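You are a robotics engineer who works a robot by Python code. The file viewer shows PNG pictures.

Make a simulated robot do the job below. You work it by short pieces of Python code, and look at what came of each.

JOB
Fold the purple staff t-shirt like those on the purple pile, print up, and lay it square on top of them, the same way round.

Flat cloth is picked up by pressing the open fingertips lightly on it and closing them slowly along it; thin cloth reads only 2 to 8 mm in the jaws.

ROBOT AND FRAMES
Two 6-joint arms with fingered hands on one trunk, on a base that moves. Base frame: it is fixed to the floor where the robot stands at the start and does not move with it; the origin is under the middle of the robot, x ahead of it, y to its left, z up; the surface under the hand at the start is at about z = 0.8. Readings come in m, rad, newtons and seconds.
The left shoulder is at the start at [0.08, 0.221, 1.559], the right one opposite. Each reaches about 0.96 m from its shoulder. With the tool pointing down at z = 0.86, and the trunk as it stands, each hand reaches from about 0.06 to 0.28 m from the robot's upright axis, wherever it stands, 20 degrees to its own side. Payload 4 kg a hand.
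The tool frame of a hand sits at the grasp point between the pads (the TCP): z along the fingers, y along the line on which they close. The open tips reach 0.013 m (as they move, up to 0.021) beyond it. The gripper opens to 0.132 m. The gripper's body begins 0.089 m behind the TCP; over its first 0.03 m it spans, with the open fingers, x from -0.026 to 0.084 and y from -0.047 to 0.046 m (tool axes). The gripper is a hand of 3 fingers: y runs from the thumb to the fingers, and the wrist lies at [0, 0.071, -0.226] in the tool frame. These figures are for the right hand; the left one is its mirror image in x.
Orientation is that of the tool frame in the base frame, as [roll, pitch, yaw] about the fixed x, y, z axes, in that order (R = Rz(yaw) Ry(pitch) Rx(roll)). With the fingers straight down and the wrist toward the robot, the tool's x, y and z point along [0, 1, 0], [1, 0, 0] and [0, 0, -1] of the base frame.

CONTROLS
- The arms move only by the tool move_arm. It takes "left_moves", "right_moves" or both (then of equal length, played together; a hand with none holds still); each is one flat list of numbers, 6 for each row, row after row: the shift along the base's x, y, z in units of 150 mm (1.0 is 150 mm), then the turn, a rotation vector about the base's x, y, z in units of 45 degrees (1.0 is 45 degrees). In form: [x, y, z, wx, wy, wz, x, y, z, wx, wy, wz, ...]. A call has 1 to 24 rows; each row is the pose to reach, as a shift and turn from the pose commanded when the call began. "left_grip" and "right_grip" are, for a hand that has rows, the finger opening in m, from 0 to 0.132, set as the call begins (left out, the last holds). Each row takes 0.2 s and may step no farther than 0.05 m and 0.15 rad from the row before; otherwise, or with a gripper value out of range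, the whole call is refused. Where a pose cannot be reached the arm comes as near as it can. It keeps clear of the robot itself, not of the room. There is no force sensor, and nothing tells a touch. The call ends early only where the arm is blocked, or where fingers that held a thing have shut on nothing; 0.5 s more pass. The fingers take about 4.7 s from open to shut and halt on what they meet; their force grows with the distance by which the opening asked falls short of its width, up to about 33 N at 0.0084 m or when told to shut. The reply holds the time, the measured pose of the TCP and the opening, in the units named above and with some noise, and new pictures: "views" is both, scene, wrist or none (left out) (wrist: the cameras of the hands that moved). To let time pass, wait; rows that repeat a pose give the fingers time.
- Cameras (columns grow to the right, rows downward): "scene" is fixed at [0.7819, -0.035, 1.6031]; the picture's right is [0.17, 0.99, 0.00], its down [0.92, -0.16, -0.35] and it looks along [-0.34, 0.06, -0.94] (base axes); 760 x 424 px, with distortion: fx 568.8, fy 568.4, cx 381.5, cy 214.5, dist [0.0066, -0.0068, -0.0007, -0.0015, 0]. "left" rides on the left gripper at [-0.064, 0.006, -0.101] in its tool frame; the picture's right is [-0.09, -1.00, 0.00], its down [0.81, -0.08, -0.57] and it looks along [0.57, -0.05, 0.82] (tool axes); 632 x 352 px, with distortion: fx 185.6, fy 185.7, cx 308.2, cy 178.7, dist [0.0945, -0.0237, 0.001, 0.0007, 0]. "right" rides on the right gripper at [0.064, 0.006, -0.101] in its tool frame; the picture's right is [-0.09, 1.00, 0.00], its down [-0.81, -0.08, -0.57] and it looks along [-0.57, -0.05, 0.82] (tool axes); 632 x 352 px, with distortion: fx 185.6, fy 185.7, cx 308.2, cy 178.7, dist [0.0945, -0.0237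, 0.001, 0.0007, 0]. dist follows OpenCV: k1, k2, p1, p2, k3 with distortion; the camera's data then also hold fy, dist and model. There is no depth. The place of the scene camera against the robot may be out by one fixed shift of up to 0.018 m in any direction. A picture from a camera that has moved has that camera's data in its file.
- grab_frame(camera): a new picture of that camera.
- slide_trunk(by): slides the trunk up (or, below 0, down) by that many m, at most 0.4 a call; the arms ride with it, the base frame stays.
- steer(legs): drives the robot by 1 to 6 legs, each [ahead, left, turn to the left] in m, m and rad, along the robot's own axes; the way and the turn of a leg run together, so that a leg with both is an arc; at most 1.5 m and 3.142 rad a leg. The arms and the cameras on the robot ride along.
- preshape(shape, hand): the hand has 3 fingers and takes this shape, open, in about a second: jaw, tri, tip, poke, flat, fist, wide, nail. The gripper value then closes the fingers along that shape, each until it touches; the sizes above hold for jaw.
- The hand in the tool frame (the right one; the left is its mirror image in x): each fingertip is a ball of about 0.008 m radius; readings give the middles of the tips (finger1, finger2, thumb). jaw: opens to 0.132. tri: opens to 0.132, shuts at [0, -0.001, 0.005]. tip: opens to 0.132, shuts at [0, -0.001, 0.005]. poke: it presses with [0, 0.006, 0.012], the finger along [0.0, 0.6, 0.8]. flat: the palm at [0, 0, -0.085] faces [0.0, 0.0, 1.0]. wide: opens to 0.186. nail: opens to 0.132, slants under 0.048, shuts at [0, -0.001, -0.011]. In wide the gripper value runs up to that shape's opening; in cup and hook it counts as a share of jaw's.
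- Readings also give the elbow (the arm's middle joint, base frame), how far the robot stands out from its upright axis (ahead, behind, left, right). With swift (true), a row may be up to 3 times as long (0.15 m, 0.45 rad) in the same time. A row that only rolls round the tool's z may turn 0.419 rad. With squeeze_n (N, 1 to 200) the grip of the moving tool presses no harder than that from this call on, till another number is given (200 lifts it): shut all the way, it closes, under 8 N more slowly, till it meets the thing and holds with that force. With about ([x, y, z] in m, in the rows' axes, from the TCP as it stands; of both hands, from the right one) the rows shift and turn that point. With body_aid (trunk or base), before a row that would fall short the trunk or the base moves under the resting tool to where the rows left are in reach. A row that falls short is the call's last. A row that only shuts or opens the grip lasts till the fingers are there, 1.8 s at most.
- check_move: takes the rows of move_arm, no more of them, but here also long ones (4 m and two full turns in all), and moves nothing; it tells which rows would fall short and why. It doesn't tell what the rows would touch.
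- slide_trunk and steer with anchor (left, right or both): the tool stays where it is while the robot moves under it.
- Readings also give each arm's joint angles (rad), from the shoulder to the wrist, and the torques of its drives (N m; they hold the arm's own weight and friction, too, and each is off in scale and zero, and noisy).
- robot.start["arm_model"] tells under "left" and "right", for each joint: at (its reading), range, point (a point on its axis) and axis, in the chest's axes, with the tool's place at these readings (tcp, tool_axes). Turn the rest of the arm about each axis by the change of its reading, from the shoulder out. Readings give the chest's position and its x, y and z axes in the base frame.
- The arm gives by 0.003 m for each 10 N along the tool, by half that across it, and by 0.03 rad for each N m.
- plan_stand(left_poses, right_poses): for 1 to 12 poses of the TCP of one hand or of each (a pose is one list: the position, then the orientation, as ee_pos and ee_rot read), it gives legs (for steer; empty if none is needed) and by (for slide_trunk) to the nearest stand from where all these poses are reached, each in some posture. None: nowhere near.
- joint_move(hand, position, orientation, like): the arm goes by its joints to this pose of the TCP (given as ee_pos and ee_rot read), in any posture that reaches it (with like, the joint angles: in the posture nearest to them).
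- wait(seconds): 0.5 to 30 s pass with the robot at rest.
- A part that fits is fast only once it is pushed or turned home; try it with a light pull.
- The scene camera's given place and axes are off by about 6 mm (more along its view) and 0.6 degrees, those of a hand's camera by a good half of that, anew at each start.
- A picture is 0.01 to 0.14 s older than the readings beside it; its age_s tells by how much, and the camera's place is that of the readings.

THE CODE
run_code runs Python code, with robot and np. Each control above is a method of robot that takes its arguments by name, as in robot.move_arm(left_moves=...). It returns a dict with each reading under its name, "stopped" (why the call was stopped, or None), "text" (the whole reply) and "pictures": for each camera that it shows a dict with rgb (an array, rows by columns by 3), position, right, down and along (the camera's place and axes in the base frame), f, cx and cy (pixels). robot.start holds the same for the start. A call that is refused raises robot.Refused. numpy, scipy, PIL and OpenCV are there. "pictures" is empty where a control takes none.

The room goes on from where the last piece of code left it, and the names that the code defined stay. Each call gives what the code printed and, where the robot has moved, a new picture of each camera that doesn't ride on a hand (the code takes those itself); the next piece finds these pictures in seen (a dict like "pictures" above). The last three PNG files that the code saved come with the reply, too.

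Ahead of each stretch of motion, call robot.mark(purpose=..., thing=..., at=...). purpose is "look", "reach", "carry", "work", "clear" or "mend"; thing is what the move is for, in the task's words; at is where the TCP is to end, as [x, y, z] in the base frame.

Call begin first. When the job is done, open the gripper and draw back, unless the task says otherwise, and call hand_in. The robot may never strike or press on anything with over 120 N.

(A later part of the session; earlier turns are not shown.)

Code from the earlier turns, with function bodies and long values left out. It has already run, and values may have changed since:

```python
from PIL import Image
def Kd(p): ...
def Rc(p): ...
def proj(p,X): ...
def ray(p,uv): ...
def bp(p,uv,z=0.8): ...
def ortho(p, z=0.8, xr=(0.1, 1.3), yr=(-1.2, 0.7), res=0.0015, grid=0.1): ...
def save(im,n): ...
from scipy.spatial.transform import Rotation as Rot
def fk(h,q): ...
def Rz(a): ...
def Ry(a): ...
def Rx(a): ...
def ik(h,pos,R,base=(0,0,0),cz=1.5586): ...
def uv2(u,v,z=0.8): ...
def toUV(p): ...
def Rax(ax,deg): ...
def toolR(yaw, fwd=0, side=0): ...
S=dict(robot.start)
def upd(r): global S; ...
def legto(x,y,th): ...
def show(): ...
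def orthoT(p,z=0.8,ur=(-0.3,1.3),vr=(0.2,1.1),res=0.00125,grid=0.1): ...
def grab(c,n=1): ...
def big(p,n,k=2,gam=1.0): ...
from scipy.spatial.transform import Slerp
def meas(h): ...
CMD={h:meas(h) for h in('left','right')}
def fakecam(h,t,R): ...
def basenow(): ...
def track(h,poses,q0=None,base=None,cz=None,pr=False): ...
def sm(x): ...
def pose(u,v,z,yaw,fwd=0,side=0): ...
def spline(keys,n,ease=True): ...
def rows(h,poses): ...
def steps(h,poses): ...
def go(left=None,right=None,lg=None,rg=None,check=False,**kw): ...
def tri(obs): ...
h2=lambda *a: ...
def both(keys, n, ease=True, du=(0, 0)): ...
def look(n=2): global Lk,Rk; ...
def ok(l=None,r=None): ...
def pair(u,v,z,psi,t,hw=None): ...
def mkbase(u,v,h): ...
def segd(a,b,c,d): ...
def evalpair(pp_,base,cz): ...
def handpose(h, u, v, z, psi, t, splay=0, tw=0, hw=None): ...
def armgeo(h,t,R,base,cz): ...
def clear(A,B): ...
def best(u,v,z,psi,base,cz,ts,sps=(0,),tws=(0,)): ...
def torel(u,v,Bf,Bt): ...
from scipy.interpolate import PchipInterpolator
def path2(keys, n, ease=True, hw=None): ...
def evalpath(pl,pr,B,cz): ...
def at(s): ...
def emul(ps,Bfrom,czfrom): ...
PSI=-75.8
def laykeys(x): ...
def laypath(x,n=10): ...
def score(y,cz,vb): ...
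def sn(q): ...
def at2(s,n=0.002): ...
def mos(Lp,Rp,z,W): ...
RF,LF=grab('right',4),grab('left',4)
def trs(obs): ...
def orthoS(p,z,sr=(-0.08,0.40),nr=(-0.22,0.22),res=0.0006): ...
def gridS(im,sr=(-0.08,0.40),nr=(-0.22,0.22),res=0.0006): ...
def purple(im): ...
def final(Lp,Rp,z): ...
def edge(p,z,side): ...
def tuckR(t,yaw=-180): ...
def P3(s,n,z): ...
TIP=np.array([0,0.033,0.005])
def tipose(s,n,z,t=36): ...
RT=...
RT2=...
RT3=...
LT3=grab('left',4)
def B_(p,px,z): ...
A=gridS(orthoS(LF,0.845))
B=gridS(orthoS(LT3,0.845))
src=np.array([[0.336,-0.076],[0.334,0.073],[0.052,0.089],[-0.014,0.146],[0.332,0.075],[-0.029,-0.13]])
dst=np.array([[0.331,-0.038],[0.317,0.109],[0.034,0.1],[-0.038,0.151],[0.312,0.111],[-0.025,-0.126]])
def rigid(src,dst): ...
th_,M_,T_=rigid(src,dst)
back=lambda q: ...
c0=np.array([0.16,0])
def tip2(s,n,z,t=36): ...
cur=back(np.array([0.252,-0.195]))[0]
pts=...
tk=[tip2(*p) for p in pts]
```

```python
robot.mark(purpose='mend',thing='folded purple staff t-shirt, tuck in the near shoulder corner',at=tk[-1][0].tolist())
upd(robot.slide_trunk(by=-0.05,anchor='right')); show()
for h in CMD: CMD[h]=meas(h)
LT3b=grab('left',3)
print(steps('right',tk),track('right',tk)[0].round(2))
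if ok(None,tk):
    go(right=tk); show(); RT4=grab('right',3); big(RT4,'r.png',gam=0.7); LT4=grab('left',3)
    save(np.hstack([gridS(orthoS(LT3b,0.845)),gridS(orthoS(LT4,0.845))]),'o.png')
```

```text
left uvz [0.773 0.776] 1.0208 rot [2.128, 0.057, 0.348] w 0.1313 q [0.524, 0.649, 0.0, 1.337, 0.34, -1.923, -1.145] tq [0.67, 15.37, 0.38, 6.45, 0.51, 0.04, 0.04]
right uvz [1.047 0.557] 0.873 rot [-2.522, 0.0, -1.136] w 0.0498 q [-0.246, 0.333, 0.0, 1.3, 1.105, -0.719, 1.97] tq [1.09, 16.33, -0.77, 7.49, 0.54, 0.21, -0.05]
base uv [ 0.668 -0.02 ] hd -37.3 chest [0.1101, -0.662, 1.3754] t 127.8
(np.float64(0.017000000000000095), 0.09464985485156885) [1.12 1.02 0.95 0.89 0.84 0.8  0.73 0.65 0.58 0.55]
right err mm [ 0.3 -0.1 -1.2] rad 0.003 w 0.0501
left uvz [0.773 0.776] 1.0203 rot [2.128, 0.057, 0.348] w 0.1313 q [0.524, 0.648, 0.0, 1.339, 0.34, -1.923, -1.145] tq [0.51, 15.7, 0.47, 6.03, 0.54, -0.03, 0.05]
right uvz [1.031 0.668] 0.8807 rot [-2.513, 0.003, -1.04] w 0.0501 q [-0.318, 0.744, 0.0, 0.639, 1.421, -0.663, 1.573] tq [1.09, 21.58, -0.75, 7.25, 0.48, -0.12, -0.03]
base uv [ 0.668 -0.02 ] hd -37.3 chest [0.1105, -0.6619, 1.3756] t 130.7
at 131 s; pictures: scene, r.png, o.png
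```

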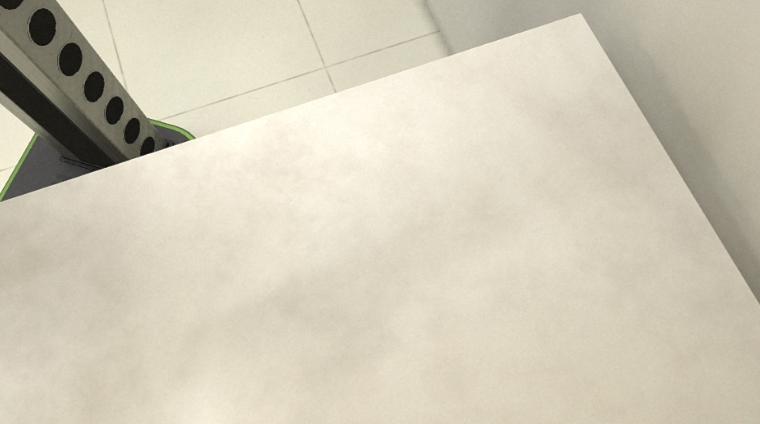

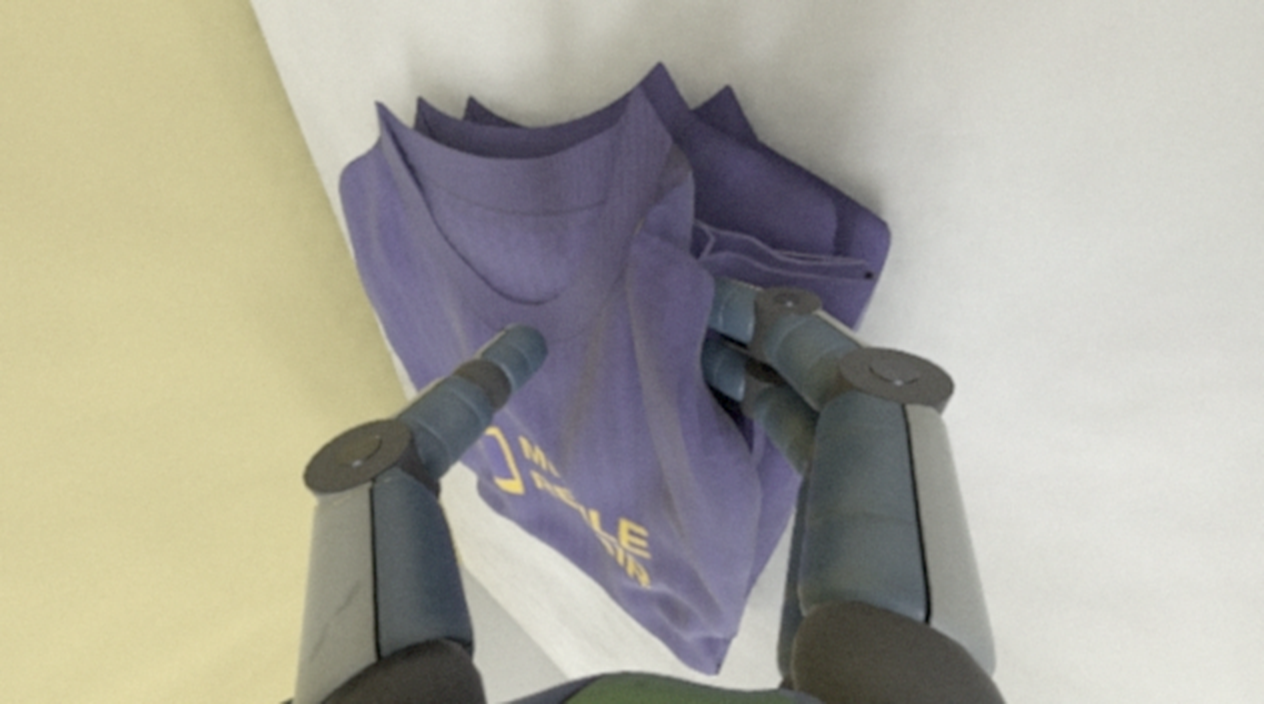

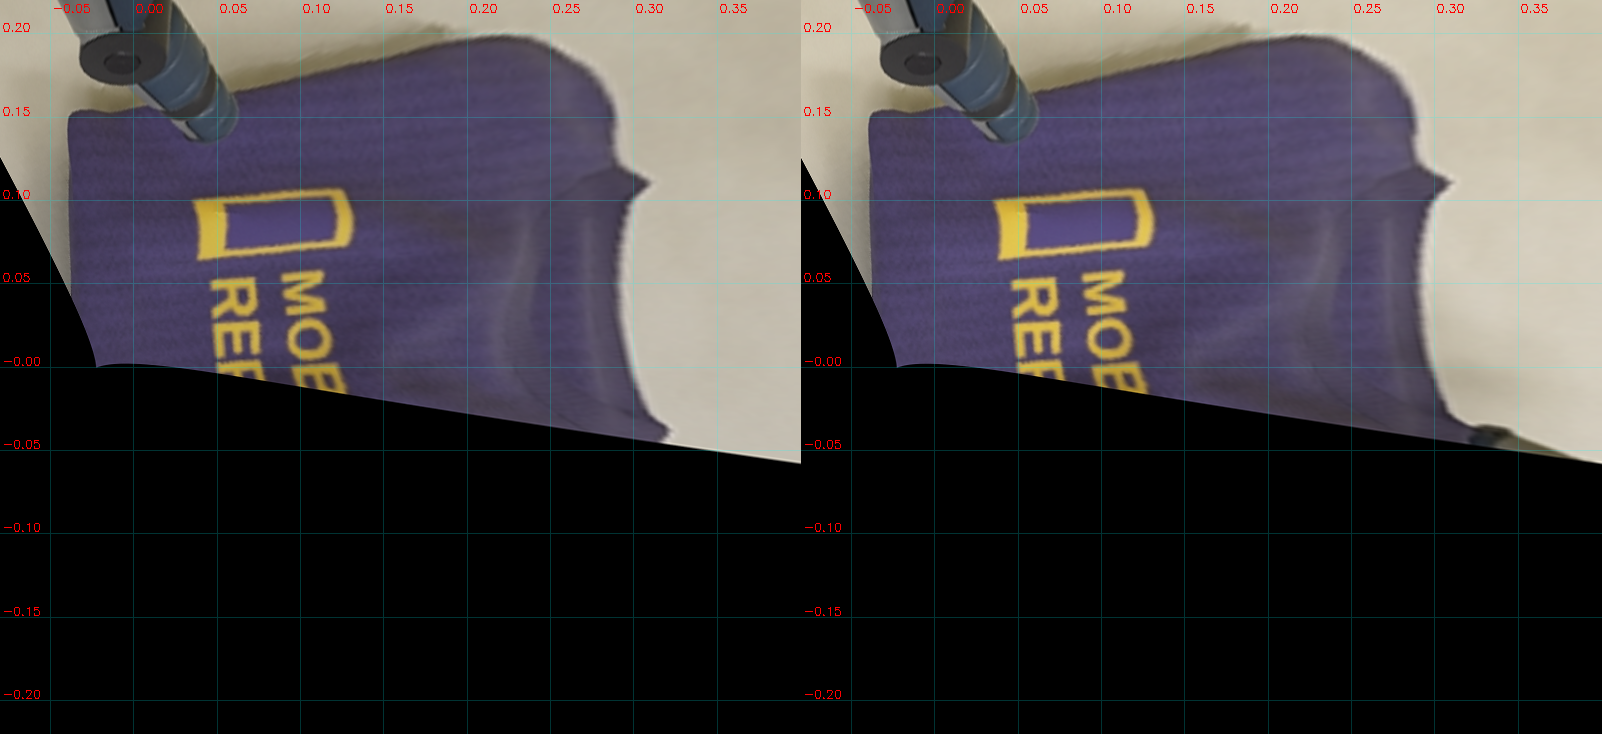

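```python
def trb(obs):
    X,e=tri(obs); return np.r_[back(sn(X[:2]))[0],X[2]].round(3),e
print('hem corner',trb([(RT4,h2(876,277)),(RT3,h2(584,190))]))
print('pile low corner',trb([(RT4,h2(889,228)),(RT3,h2(586,175))]),'pile top corner',trb([(RT4,h2(834,215)),(RT3,h2(529,165))]))
pts=[(0.266,-0.118,0.8585),(0.266,-0.128,0.8585),(0.266,-0.142,0.8585),(0.266,-0.158,0.859),(0.266,-0.175,0.861),(0.266,-0.192,0.867),(0.266,-0.205,0.882),(0.266,-0.212,0.905)]
tk=[tip2(*p) for p in pts]+[tip2(0.266,-0.212,0.93,32),tip2(0.266,-0.207,0.955,28),tip2(0.266,-0.20,0.975,24),tip2(0.266,-0.195,0.987,22)]
print(steps('right',tk),track('right',tk)[0].round(2))
if ok(None,tk):
    robot.mark(purpose='clear',thing='folded purple staff t-shirt on the pile',at=tk[-1][0].tolist())
    go(right=tk); RT5=grab('right',4); big(RT5,'r.png',gam=0.7)
    save(np.hstack([gridS(orthoS(LT4,0.845)),gridS(orthoS(RT5,0.845))]),'o.png')
```

```text
hem corner (array([ 0.277, -0.151,  0.819]), [[3.6, -5.1], [-0.9, 4.2]])
pile low corner (array([ 0.286, -0.148,  0.81 ]), [[-0.7, 1.2], [0.1, -0.9]]) pile top corner (array([ 0.294, -0.135,  0.83 ]), [[-0.9, 1.8], [0.1, -1.4]])
(np.float64(0.02406143557215271), 0.06981317007977325) [0.58 0.67 0.76 0.86 0.95 1.05 1.1  1.02 0.86 0.74 0.66 0.62]
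right err mm [-0.4  0.5 -1.1] rad 0.006 w 0.0501
at 134 s; pictures: scene, r.png, o.png
```

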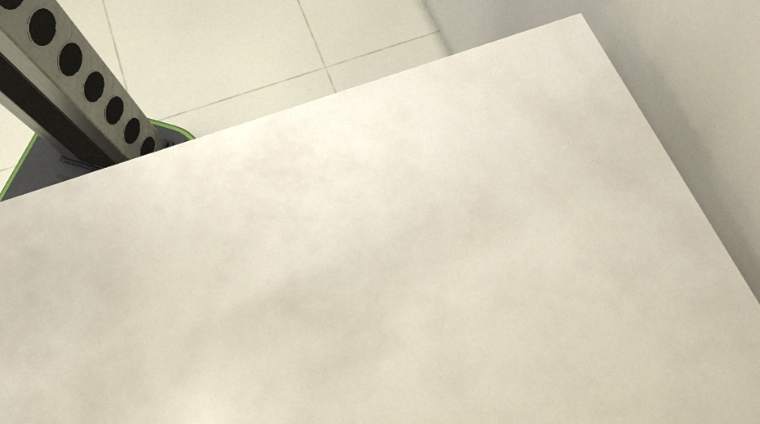

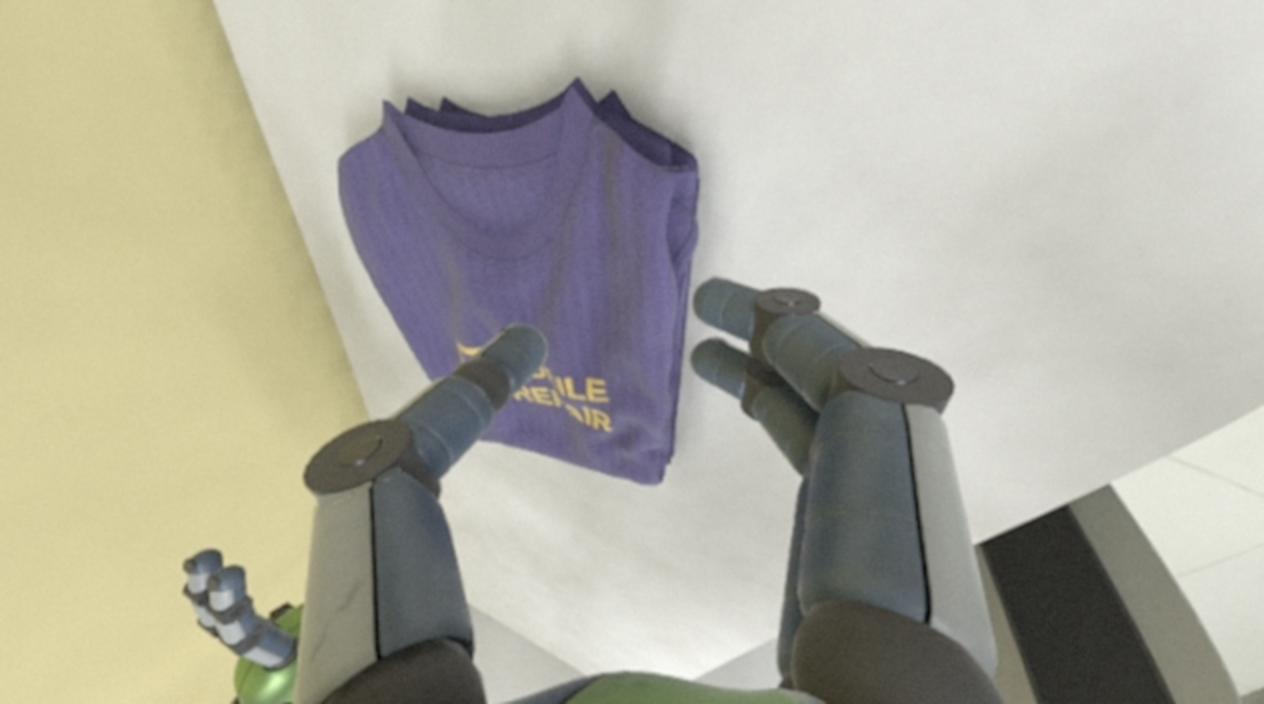

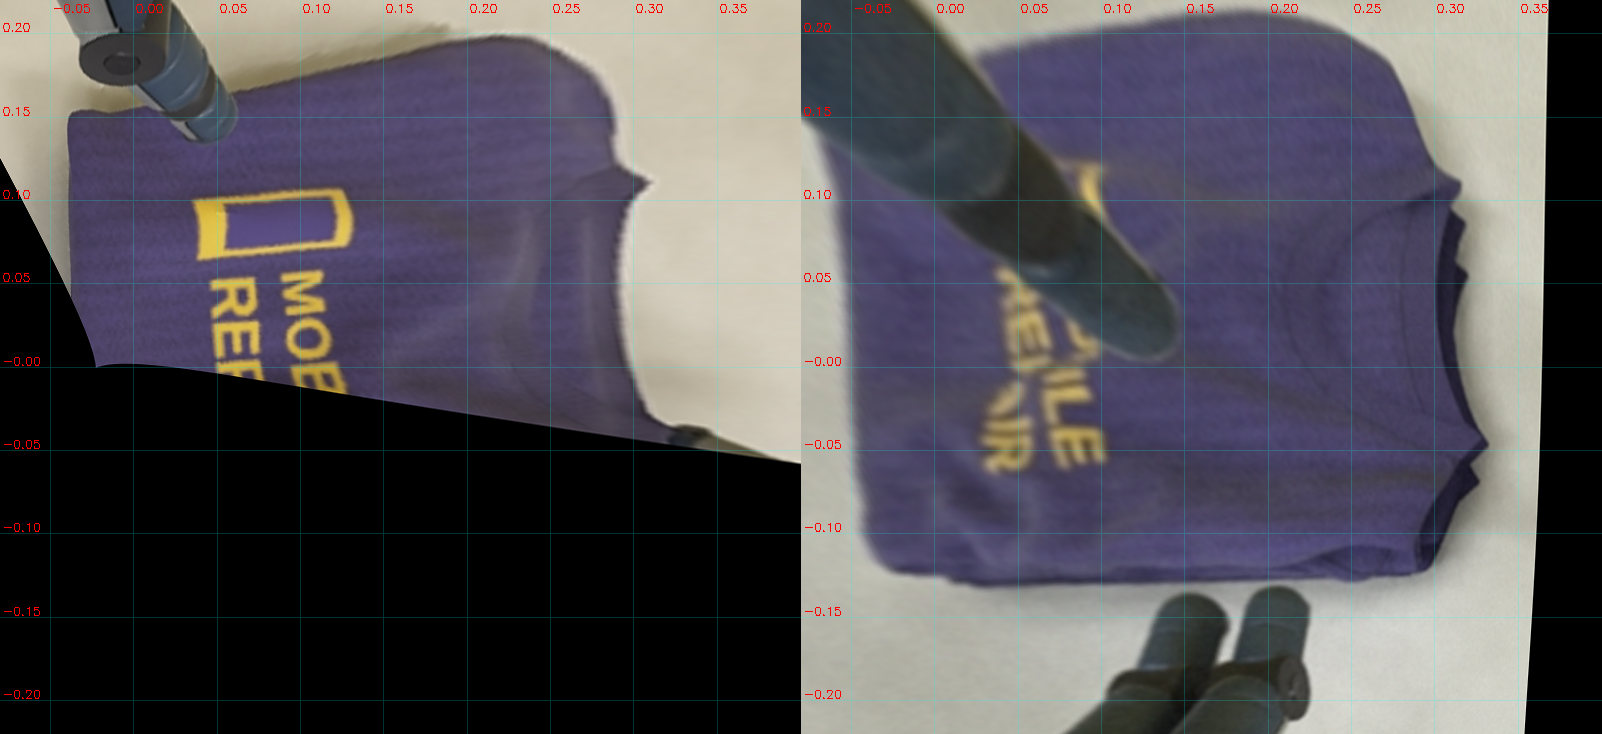

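```python
Image.fromarray((255*(RT5['rgb']/255.)**0.7).astype(np.uint8)).crop((160,30,370,250)).resize((1050,1100),Image.BICUBIC).save('z.png')
THB=np.array(S['left_fingertips'][2]); print(THB)
def thumbpose(s,n,z,t,sp):
    R=handpose('left',0,0,0,PSI,t,sp)[1]; return P3(s,n,z)-R@THB,R
t,R=meas('left'); x=t+R@THB; s0=np.r_[sn(toUV(x))[0],x[2]]; print('thumb now',s0)
kk=np.array([(*s0,58,6),(-0.058,0.104,0.90,54,5),(-0.072,0.099,0.845,50,4),(-0.066,0.097,0.814,48,4)])
d=np.r_[0,np.cumsum(np.linalg.norm(np.diff(kk[:,:3],axis=0),axis=1))]; xs=np.arange(1,10)/9
K=PchipInterpolator(d/d[-1],kk)(0.65*xs+0.35*sm(xs))
pl=[thumbpose(*k) for k in K]+[thumbpose(s,0.097-0.002*f,0.8125,48,4) for s,f in zip(np.linspace(-0.058,-0.021,7),np.linspace(0,1,7))]
print(track('left',pl)[0].round(2),steps('left',pl))
if ok(pl,None):
    robot.mark(purpose='mend',thing='purple pile, push it back to its place',at=pl[-1][0].tolist())
    go(left=pl); show(); RT6=grab('right',4); LT6=grab('left',3); big(LT6,'l.png',gam=0.8)
    save(np.hstack([gridS(orthoS(RT5,0.823)),gridS(orthoS(RT6,0.823))]),'o.png')
```

```text
[-0.001 -0.076  0.004]
thumb now [0.003 0.108 0.954]
[0.1  0.1  0.11 0.13 0.15 0.19 0.23 0.27 0.31 0.32 0.33 0.33 0.34 0.34 0.35 0.36] (np.float64(0.023190199791938013), 0.02891360059272246)
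left err mm [-0.4  0.7 -0.8] rad 0.006 w 0.132
left uvz [0.763 0.76 ] 0.8705 rot [2.306, 0.042, 0.385] w 0.132 q [0.478, 0.552, 0.0, 1.133, 0.145, -1.669, -1.183] tq [-0.37, 14.55, 0.58, 6.87, 1.05, 0.04, 0.01]
right uvz [1.056 0.596] 1.0027 rot [-2.751, 0.003, -1.041] w 0.0501 q [-0.278, 0.623, 0.0, 1.332, 0.709, -1.107, 2.395] tq [0.92, 19.99, -0.63, 7.53, 0.39, 0.41, 0.02]
base uv [ 0.668 -0.02 ] hd -37.3 chest [0.1103, -0.6618, 1.3755] t 138.1
at 138 s; pictures: scene, z.png, l.png, o.png
```

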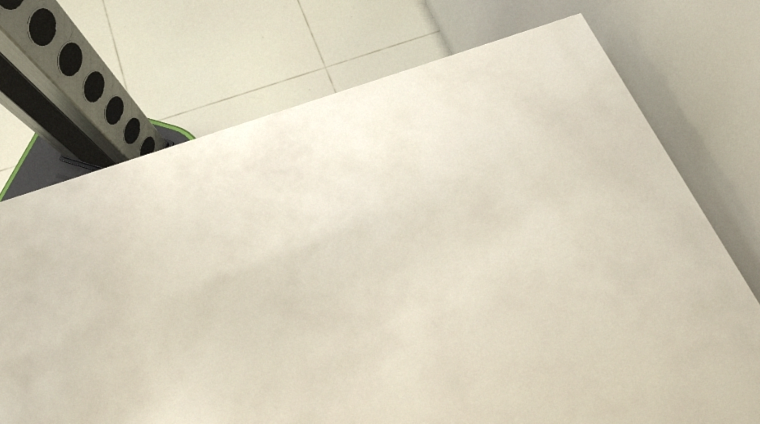

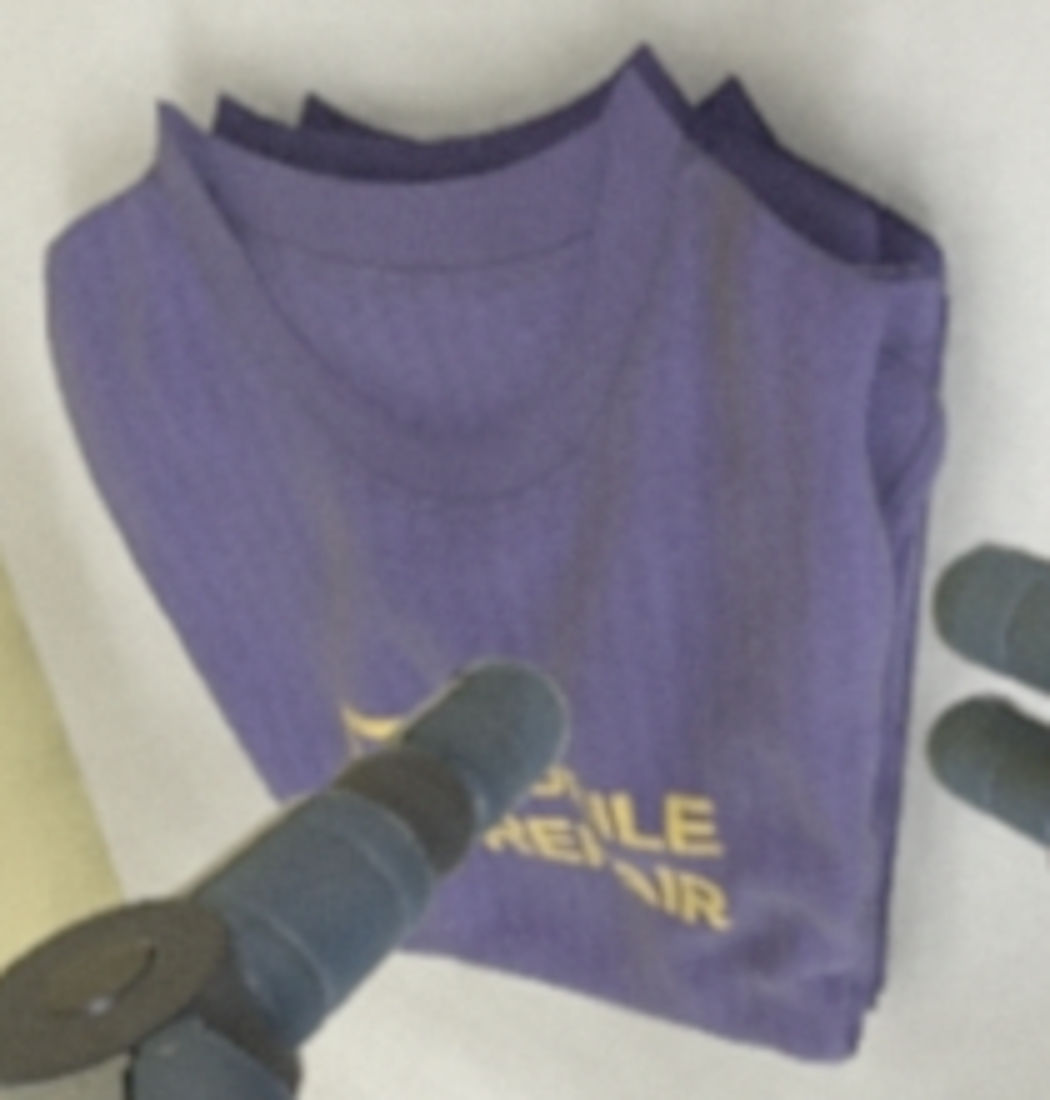

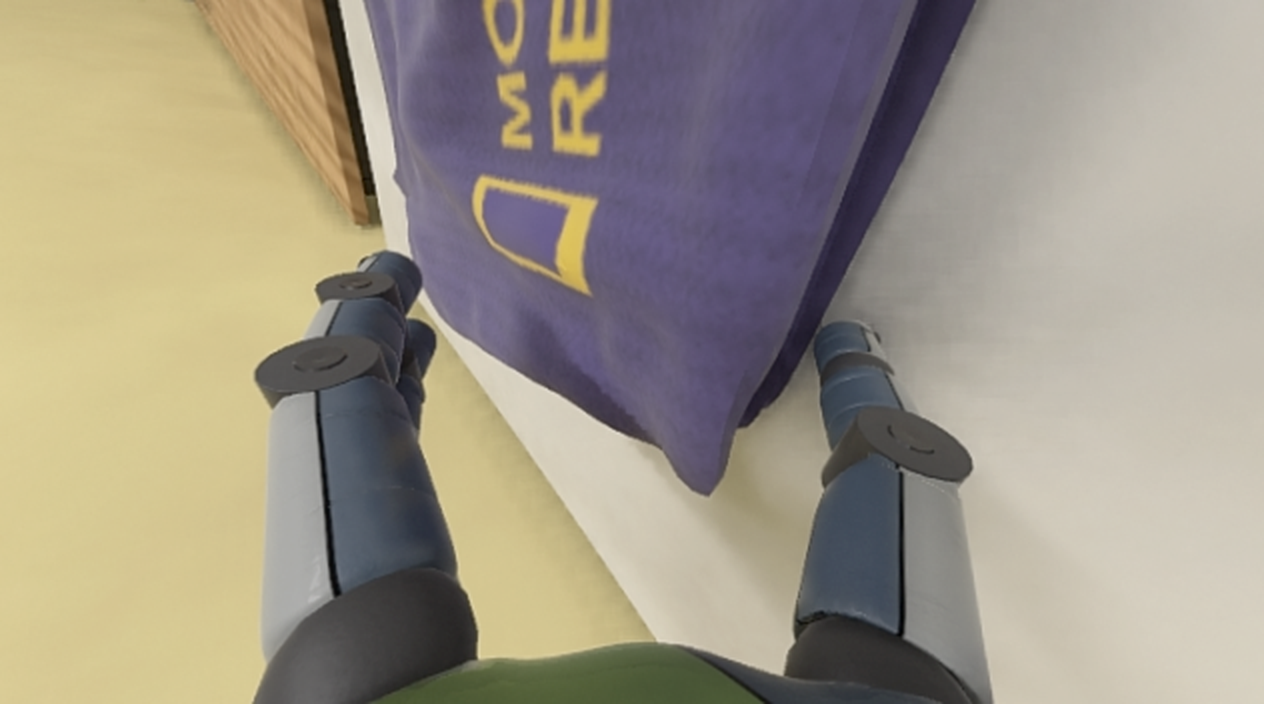

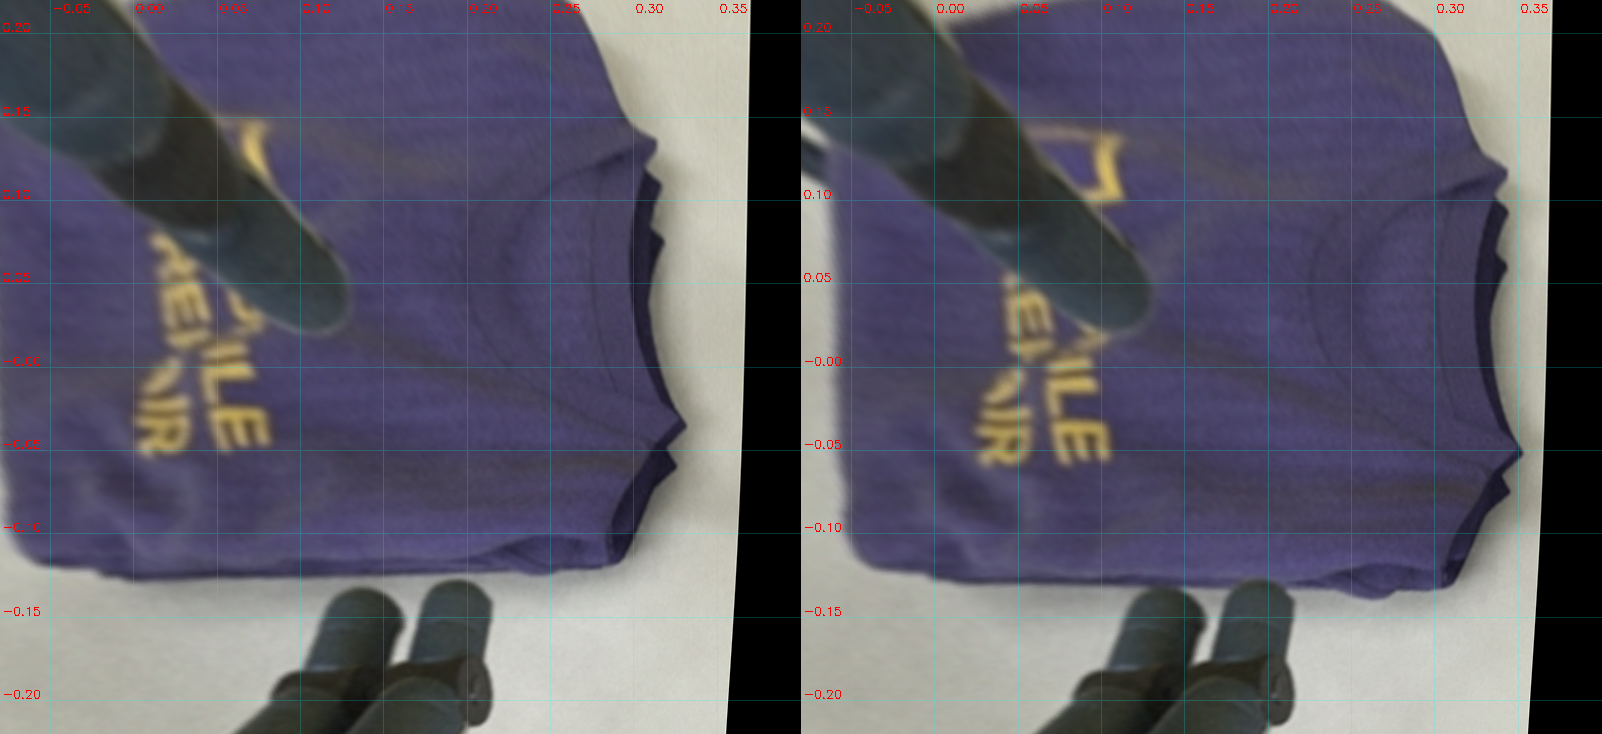

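```python
kk=np.array([(-0.021,0.095,0.8125,48,4),(-0.042,0.095,0.822,48,4),(-0.058,0.097,0.875,52,5),(-0.03,0.104,0.955,61,8),(0.0,0.108,1.0,68,10)])
d=np.r_[0,np.cumsum(np.linalg.norm(np.diff(kk[:,:3],axis=0),axis=1))]; xs=np.arange(1,15)/14
K=PchipInterpolator(d/d[-1],kk)(0.65*xs+0.35*sm(xs))
pl=[thumbpose(*k) for k in K]
t0,R0c=CMD['right']; t1=t0+(P3(0,-0.03,0.075)-P3(0,0,0)); R1c=Rz(th_)@tuckR(28); sl=Slerp([0,1],Rot.from_matrix([R0c,R1c]))
pr=[(t0+(t1-t0)*f,sl(f).as_matrix()) for f in sm(xs)]
print(track('left',pl)[0].round(2),track('right',pr)[0].round(2),steps('left',pl))
if ok(pl,pr):
    robot.mark(purpose='clear',thing='purple pile with the folded t-shirt',at=pl[-1][0].tolist())
    go(left=pl,right=pr,lg=0.132,rg=0.132); show()
    RZ,LZ=grab('right',4),grab('left',4); big(RZ,'r.png',gam=0.75); big(LZ,'l.png',gam=0.8)
    save(np.hstack([gridS(orthoS(LZ,0.848)),gridS(orthoS(RZ,0.848))]),'o.png')
```

```text
[0.33 0.3  0.27 0.23 0.18 0.15 0.12 0.1  0.08 0.07 0.06 0.06 0.06 0.07] [0.62 0.61 0.61 0.6  0.59 0.58 0.57 0.56 0.56 0.55 0.54 0.54 0.53 0.53] (np.float64(0.020405180861677096), 0.03732319388589953)
left err mm [ 0.6  0.  -0.8] rad 0.007 w 0.1316
right err mm [-0.1  0.3 -1.1] rad 0.005 w 0.1316
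left uvz [0.758 0.773] 1.0708 rot [1.953, 0.066, 0.28] w 0.1316 q [0.599, 0.668, 0.0, 1.361, 0.539, -1.958, -1.185] tq [0.14, 16.09, 0.55, 6.08, 0.63, 0.03, 0.04]
right uvz [1.063 0.567] 1.0779 rot [-2.649, 0.003, -1.042] w 0.1316 q [-0.225, 0.586, 0.0, 1.581, 0.757, -1.218, 2.484] tq [1.0, 19.22, -0.78, 6.69, 0.39, 0.56, 0.01]
base uv [ 0.668 -0.02 ] hd -37.3 chest [0.1103, -0.662, 1.3756] t 142.1
at 142 s; pictures: scene, r.png, l.png, o.png
```

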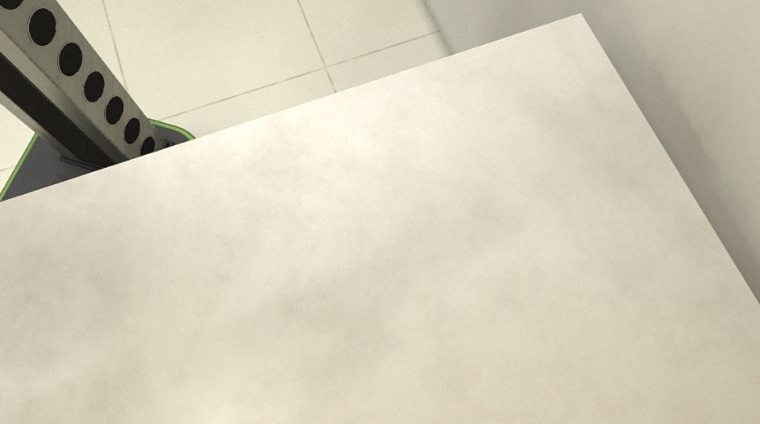

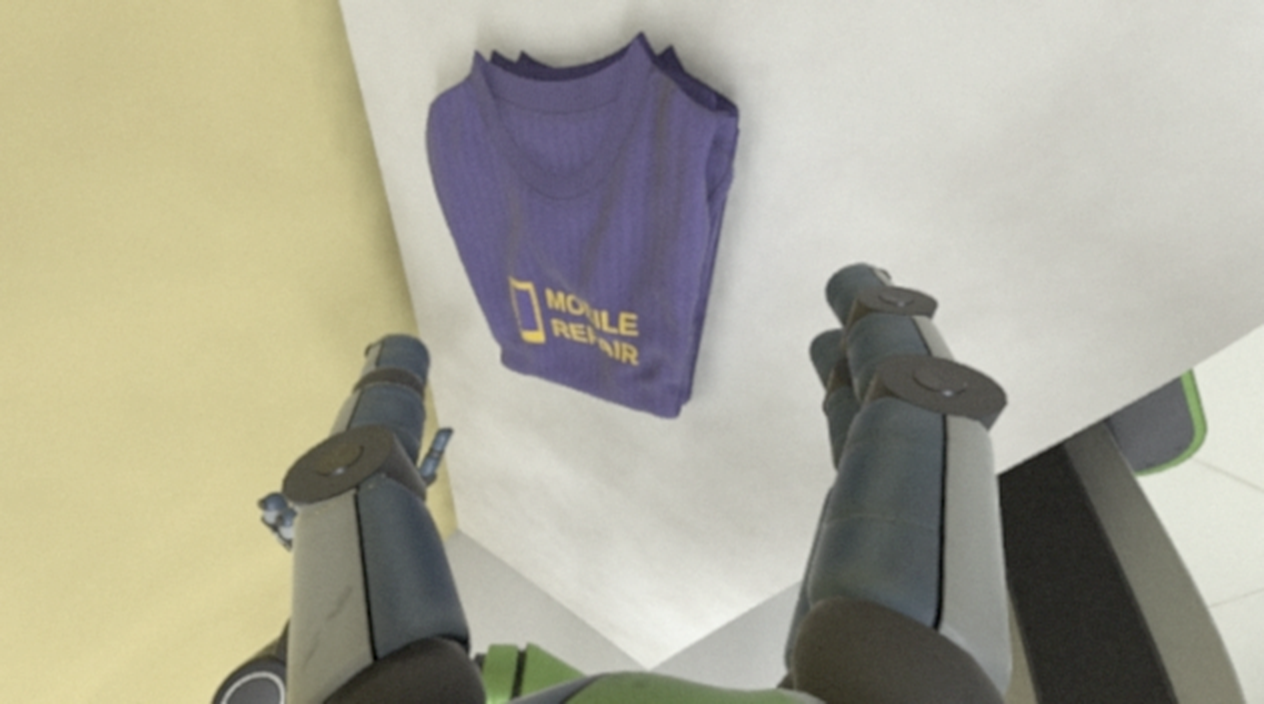

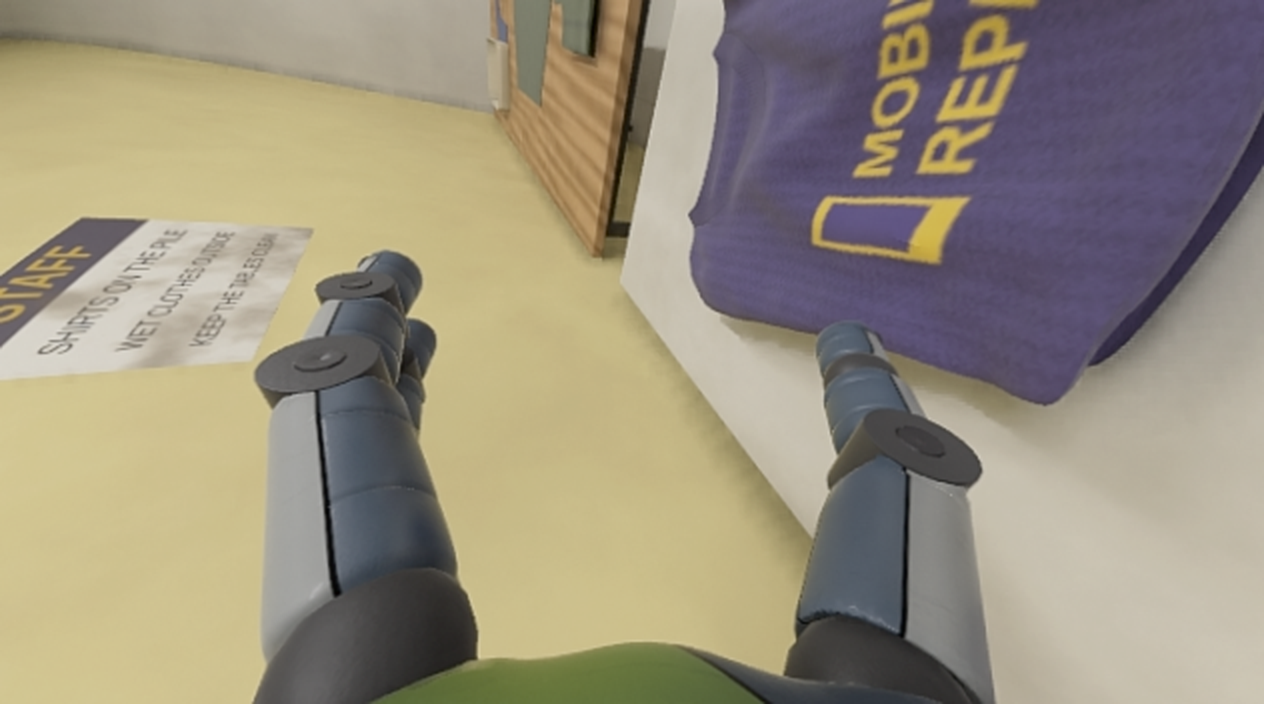

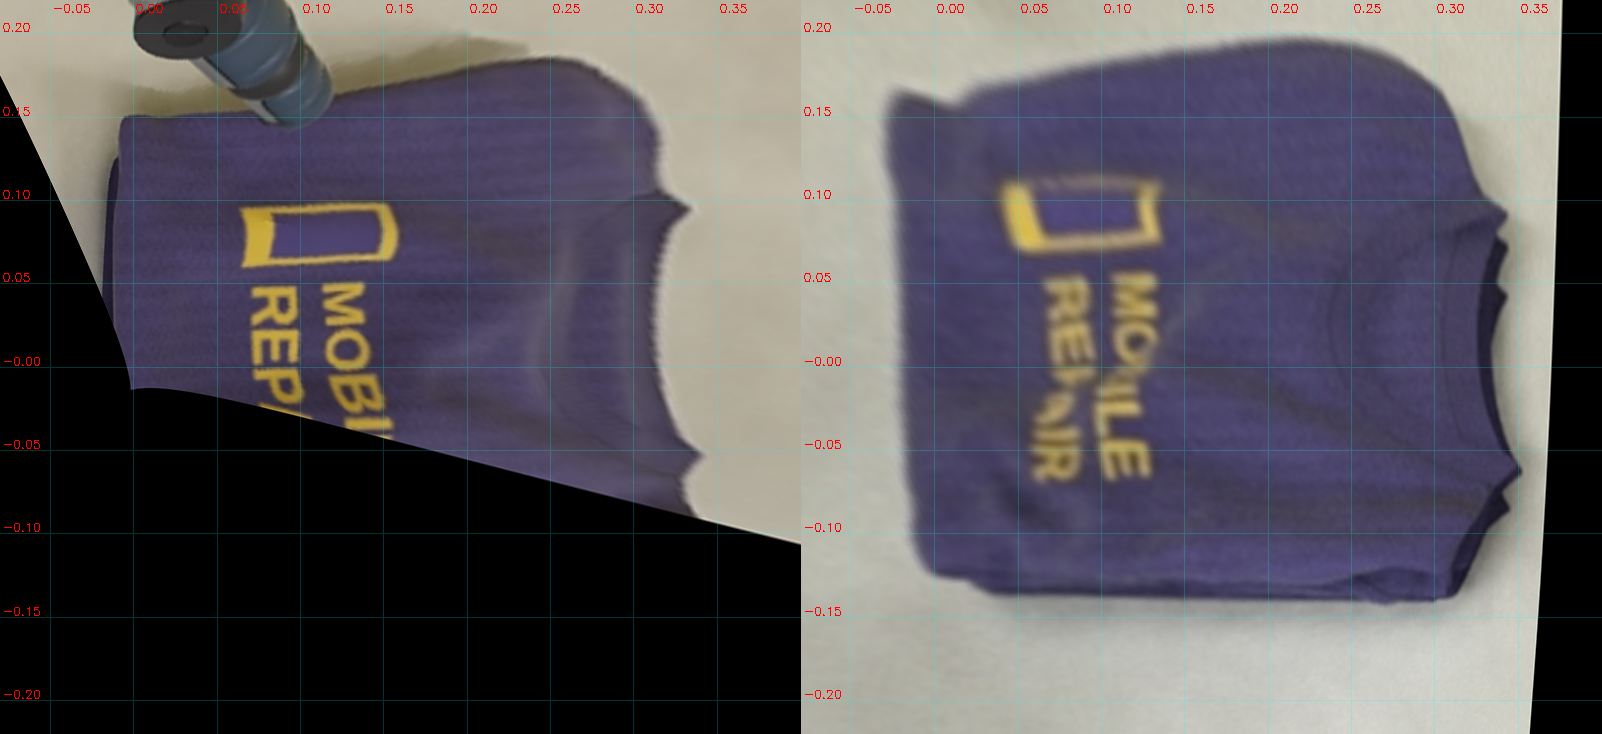

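Request:
hand_in()

```text
Handed in.
```

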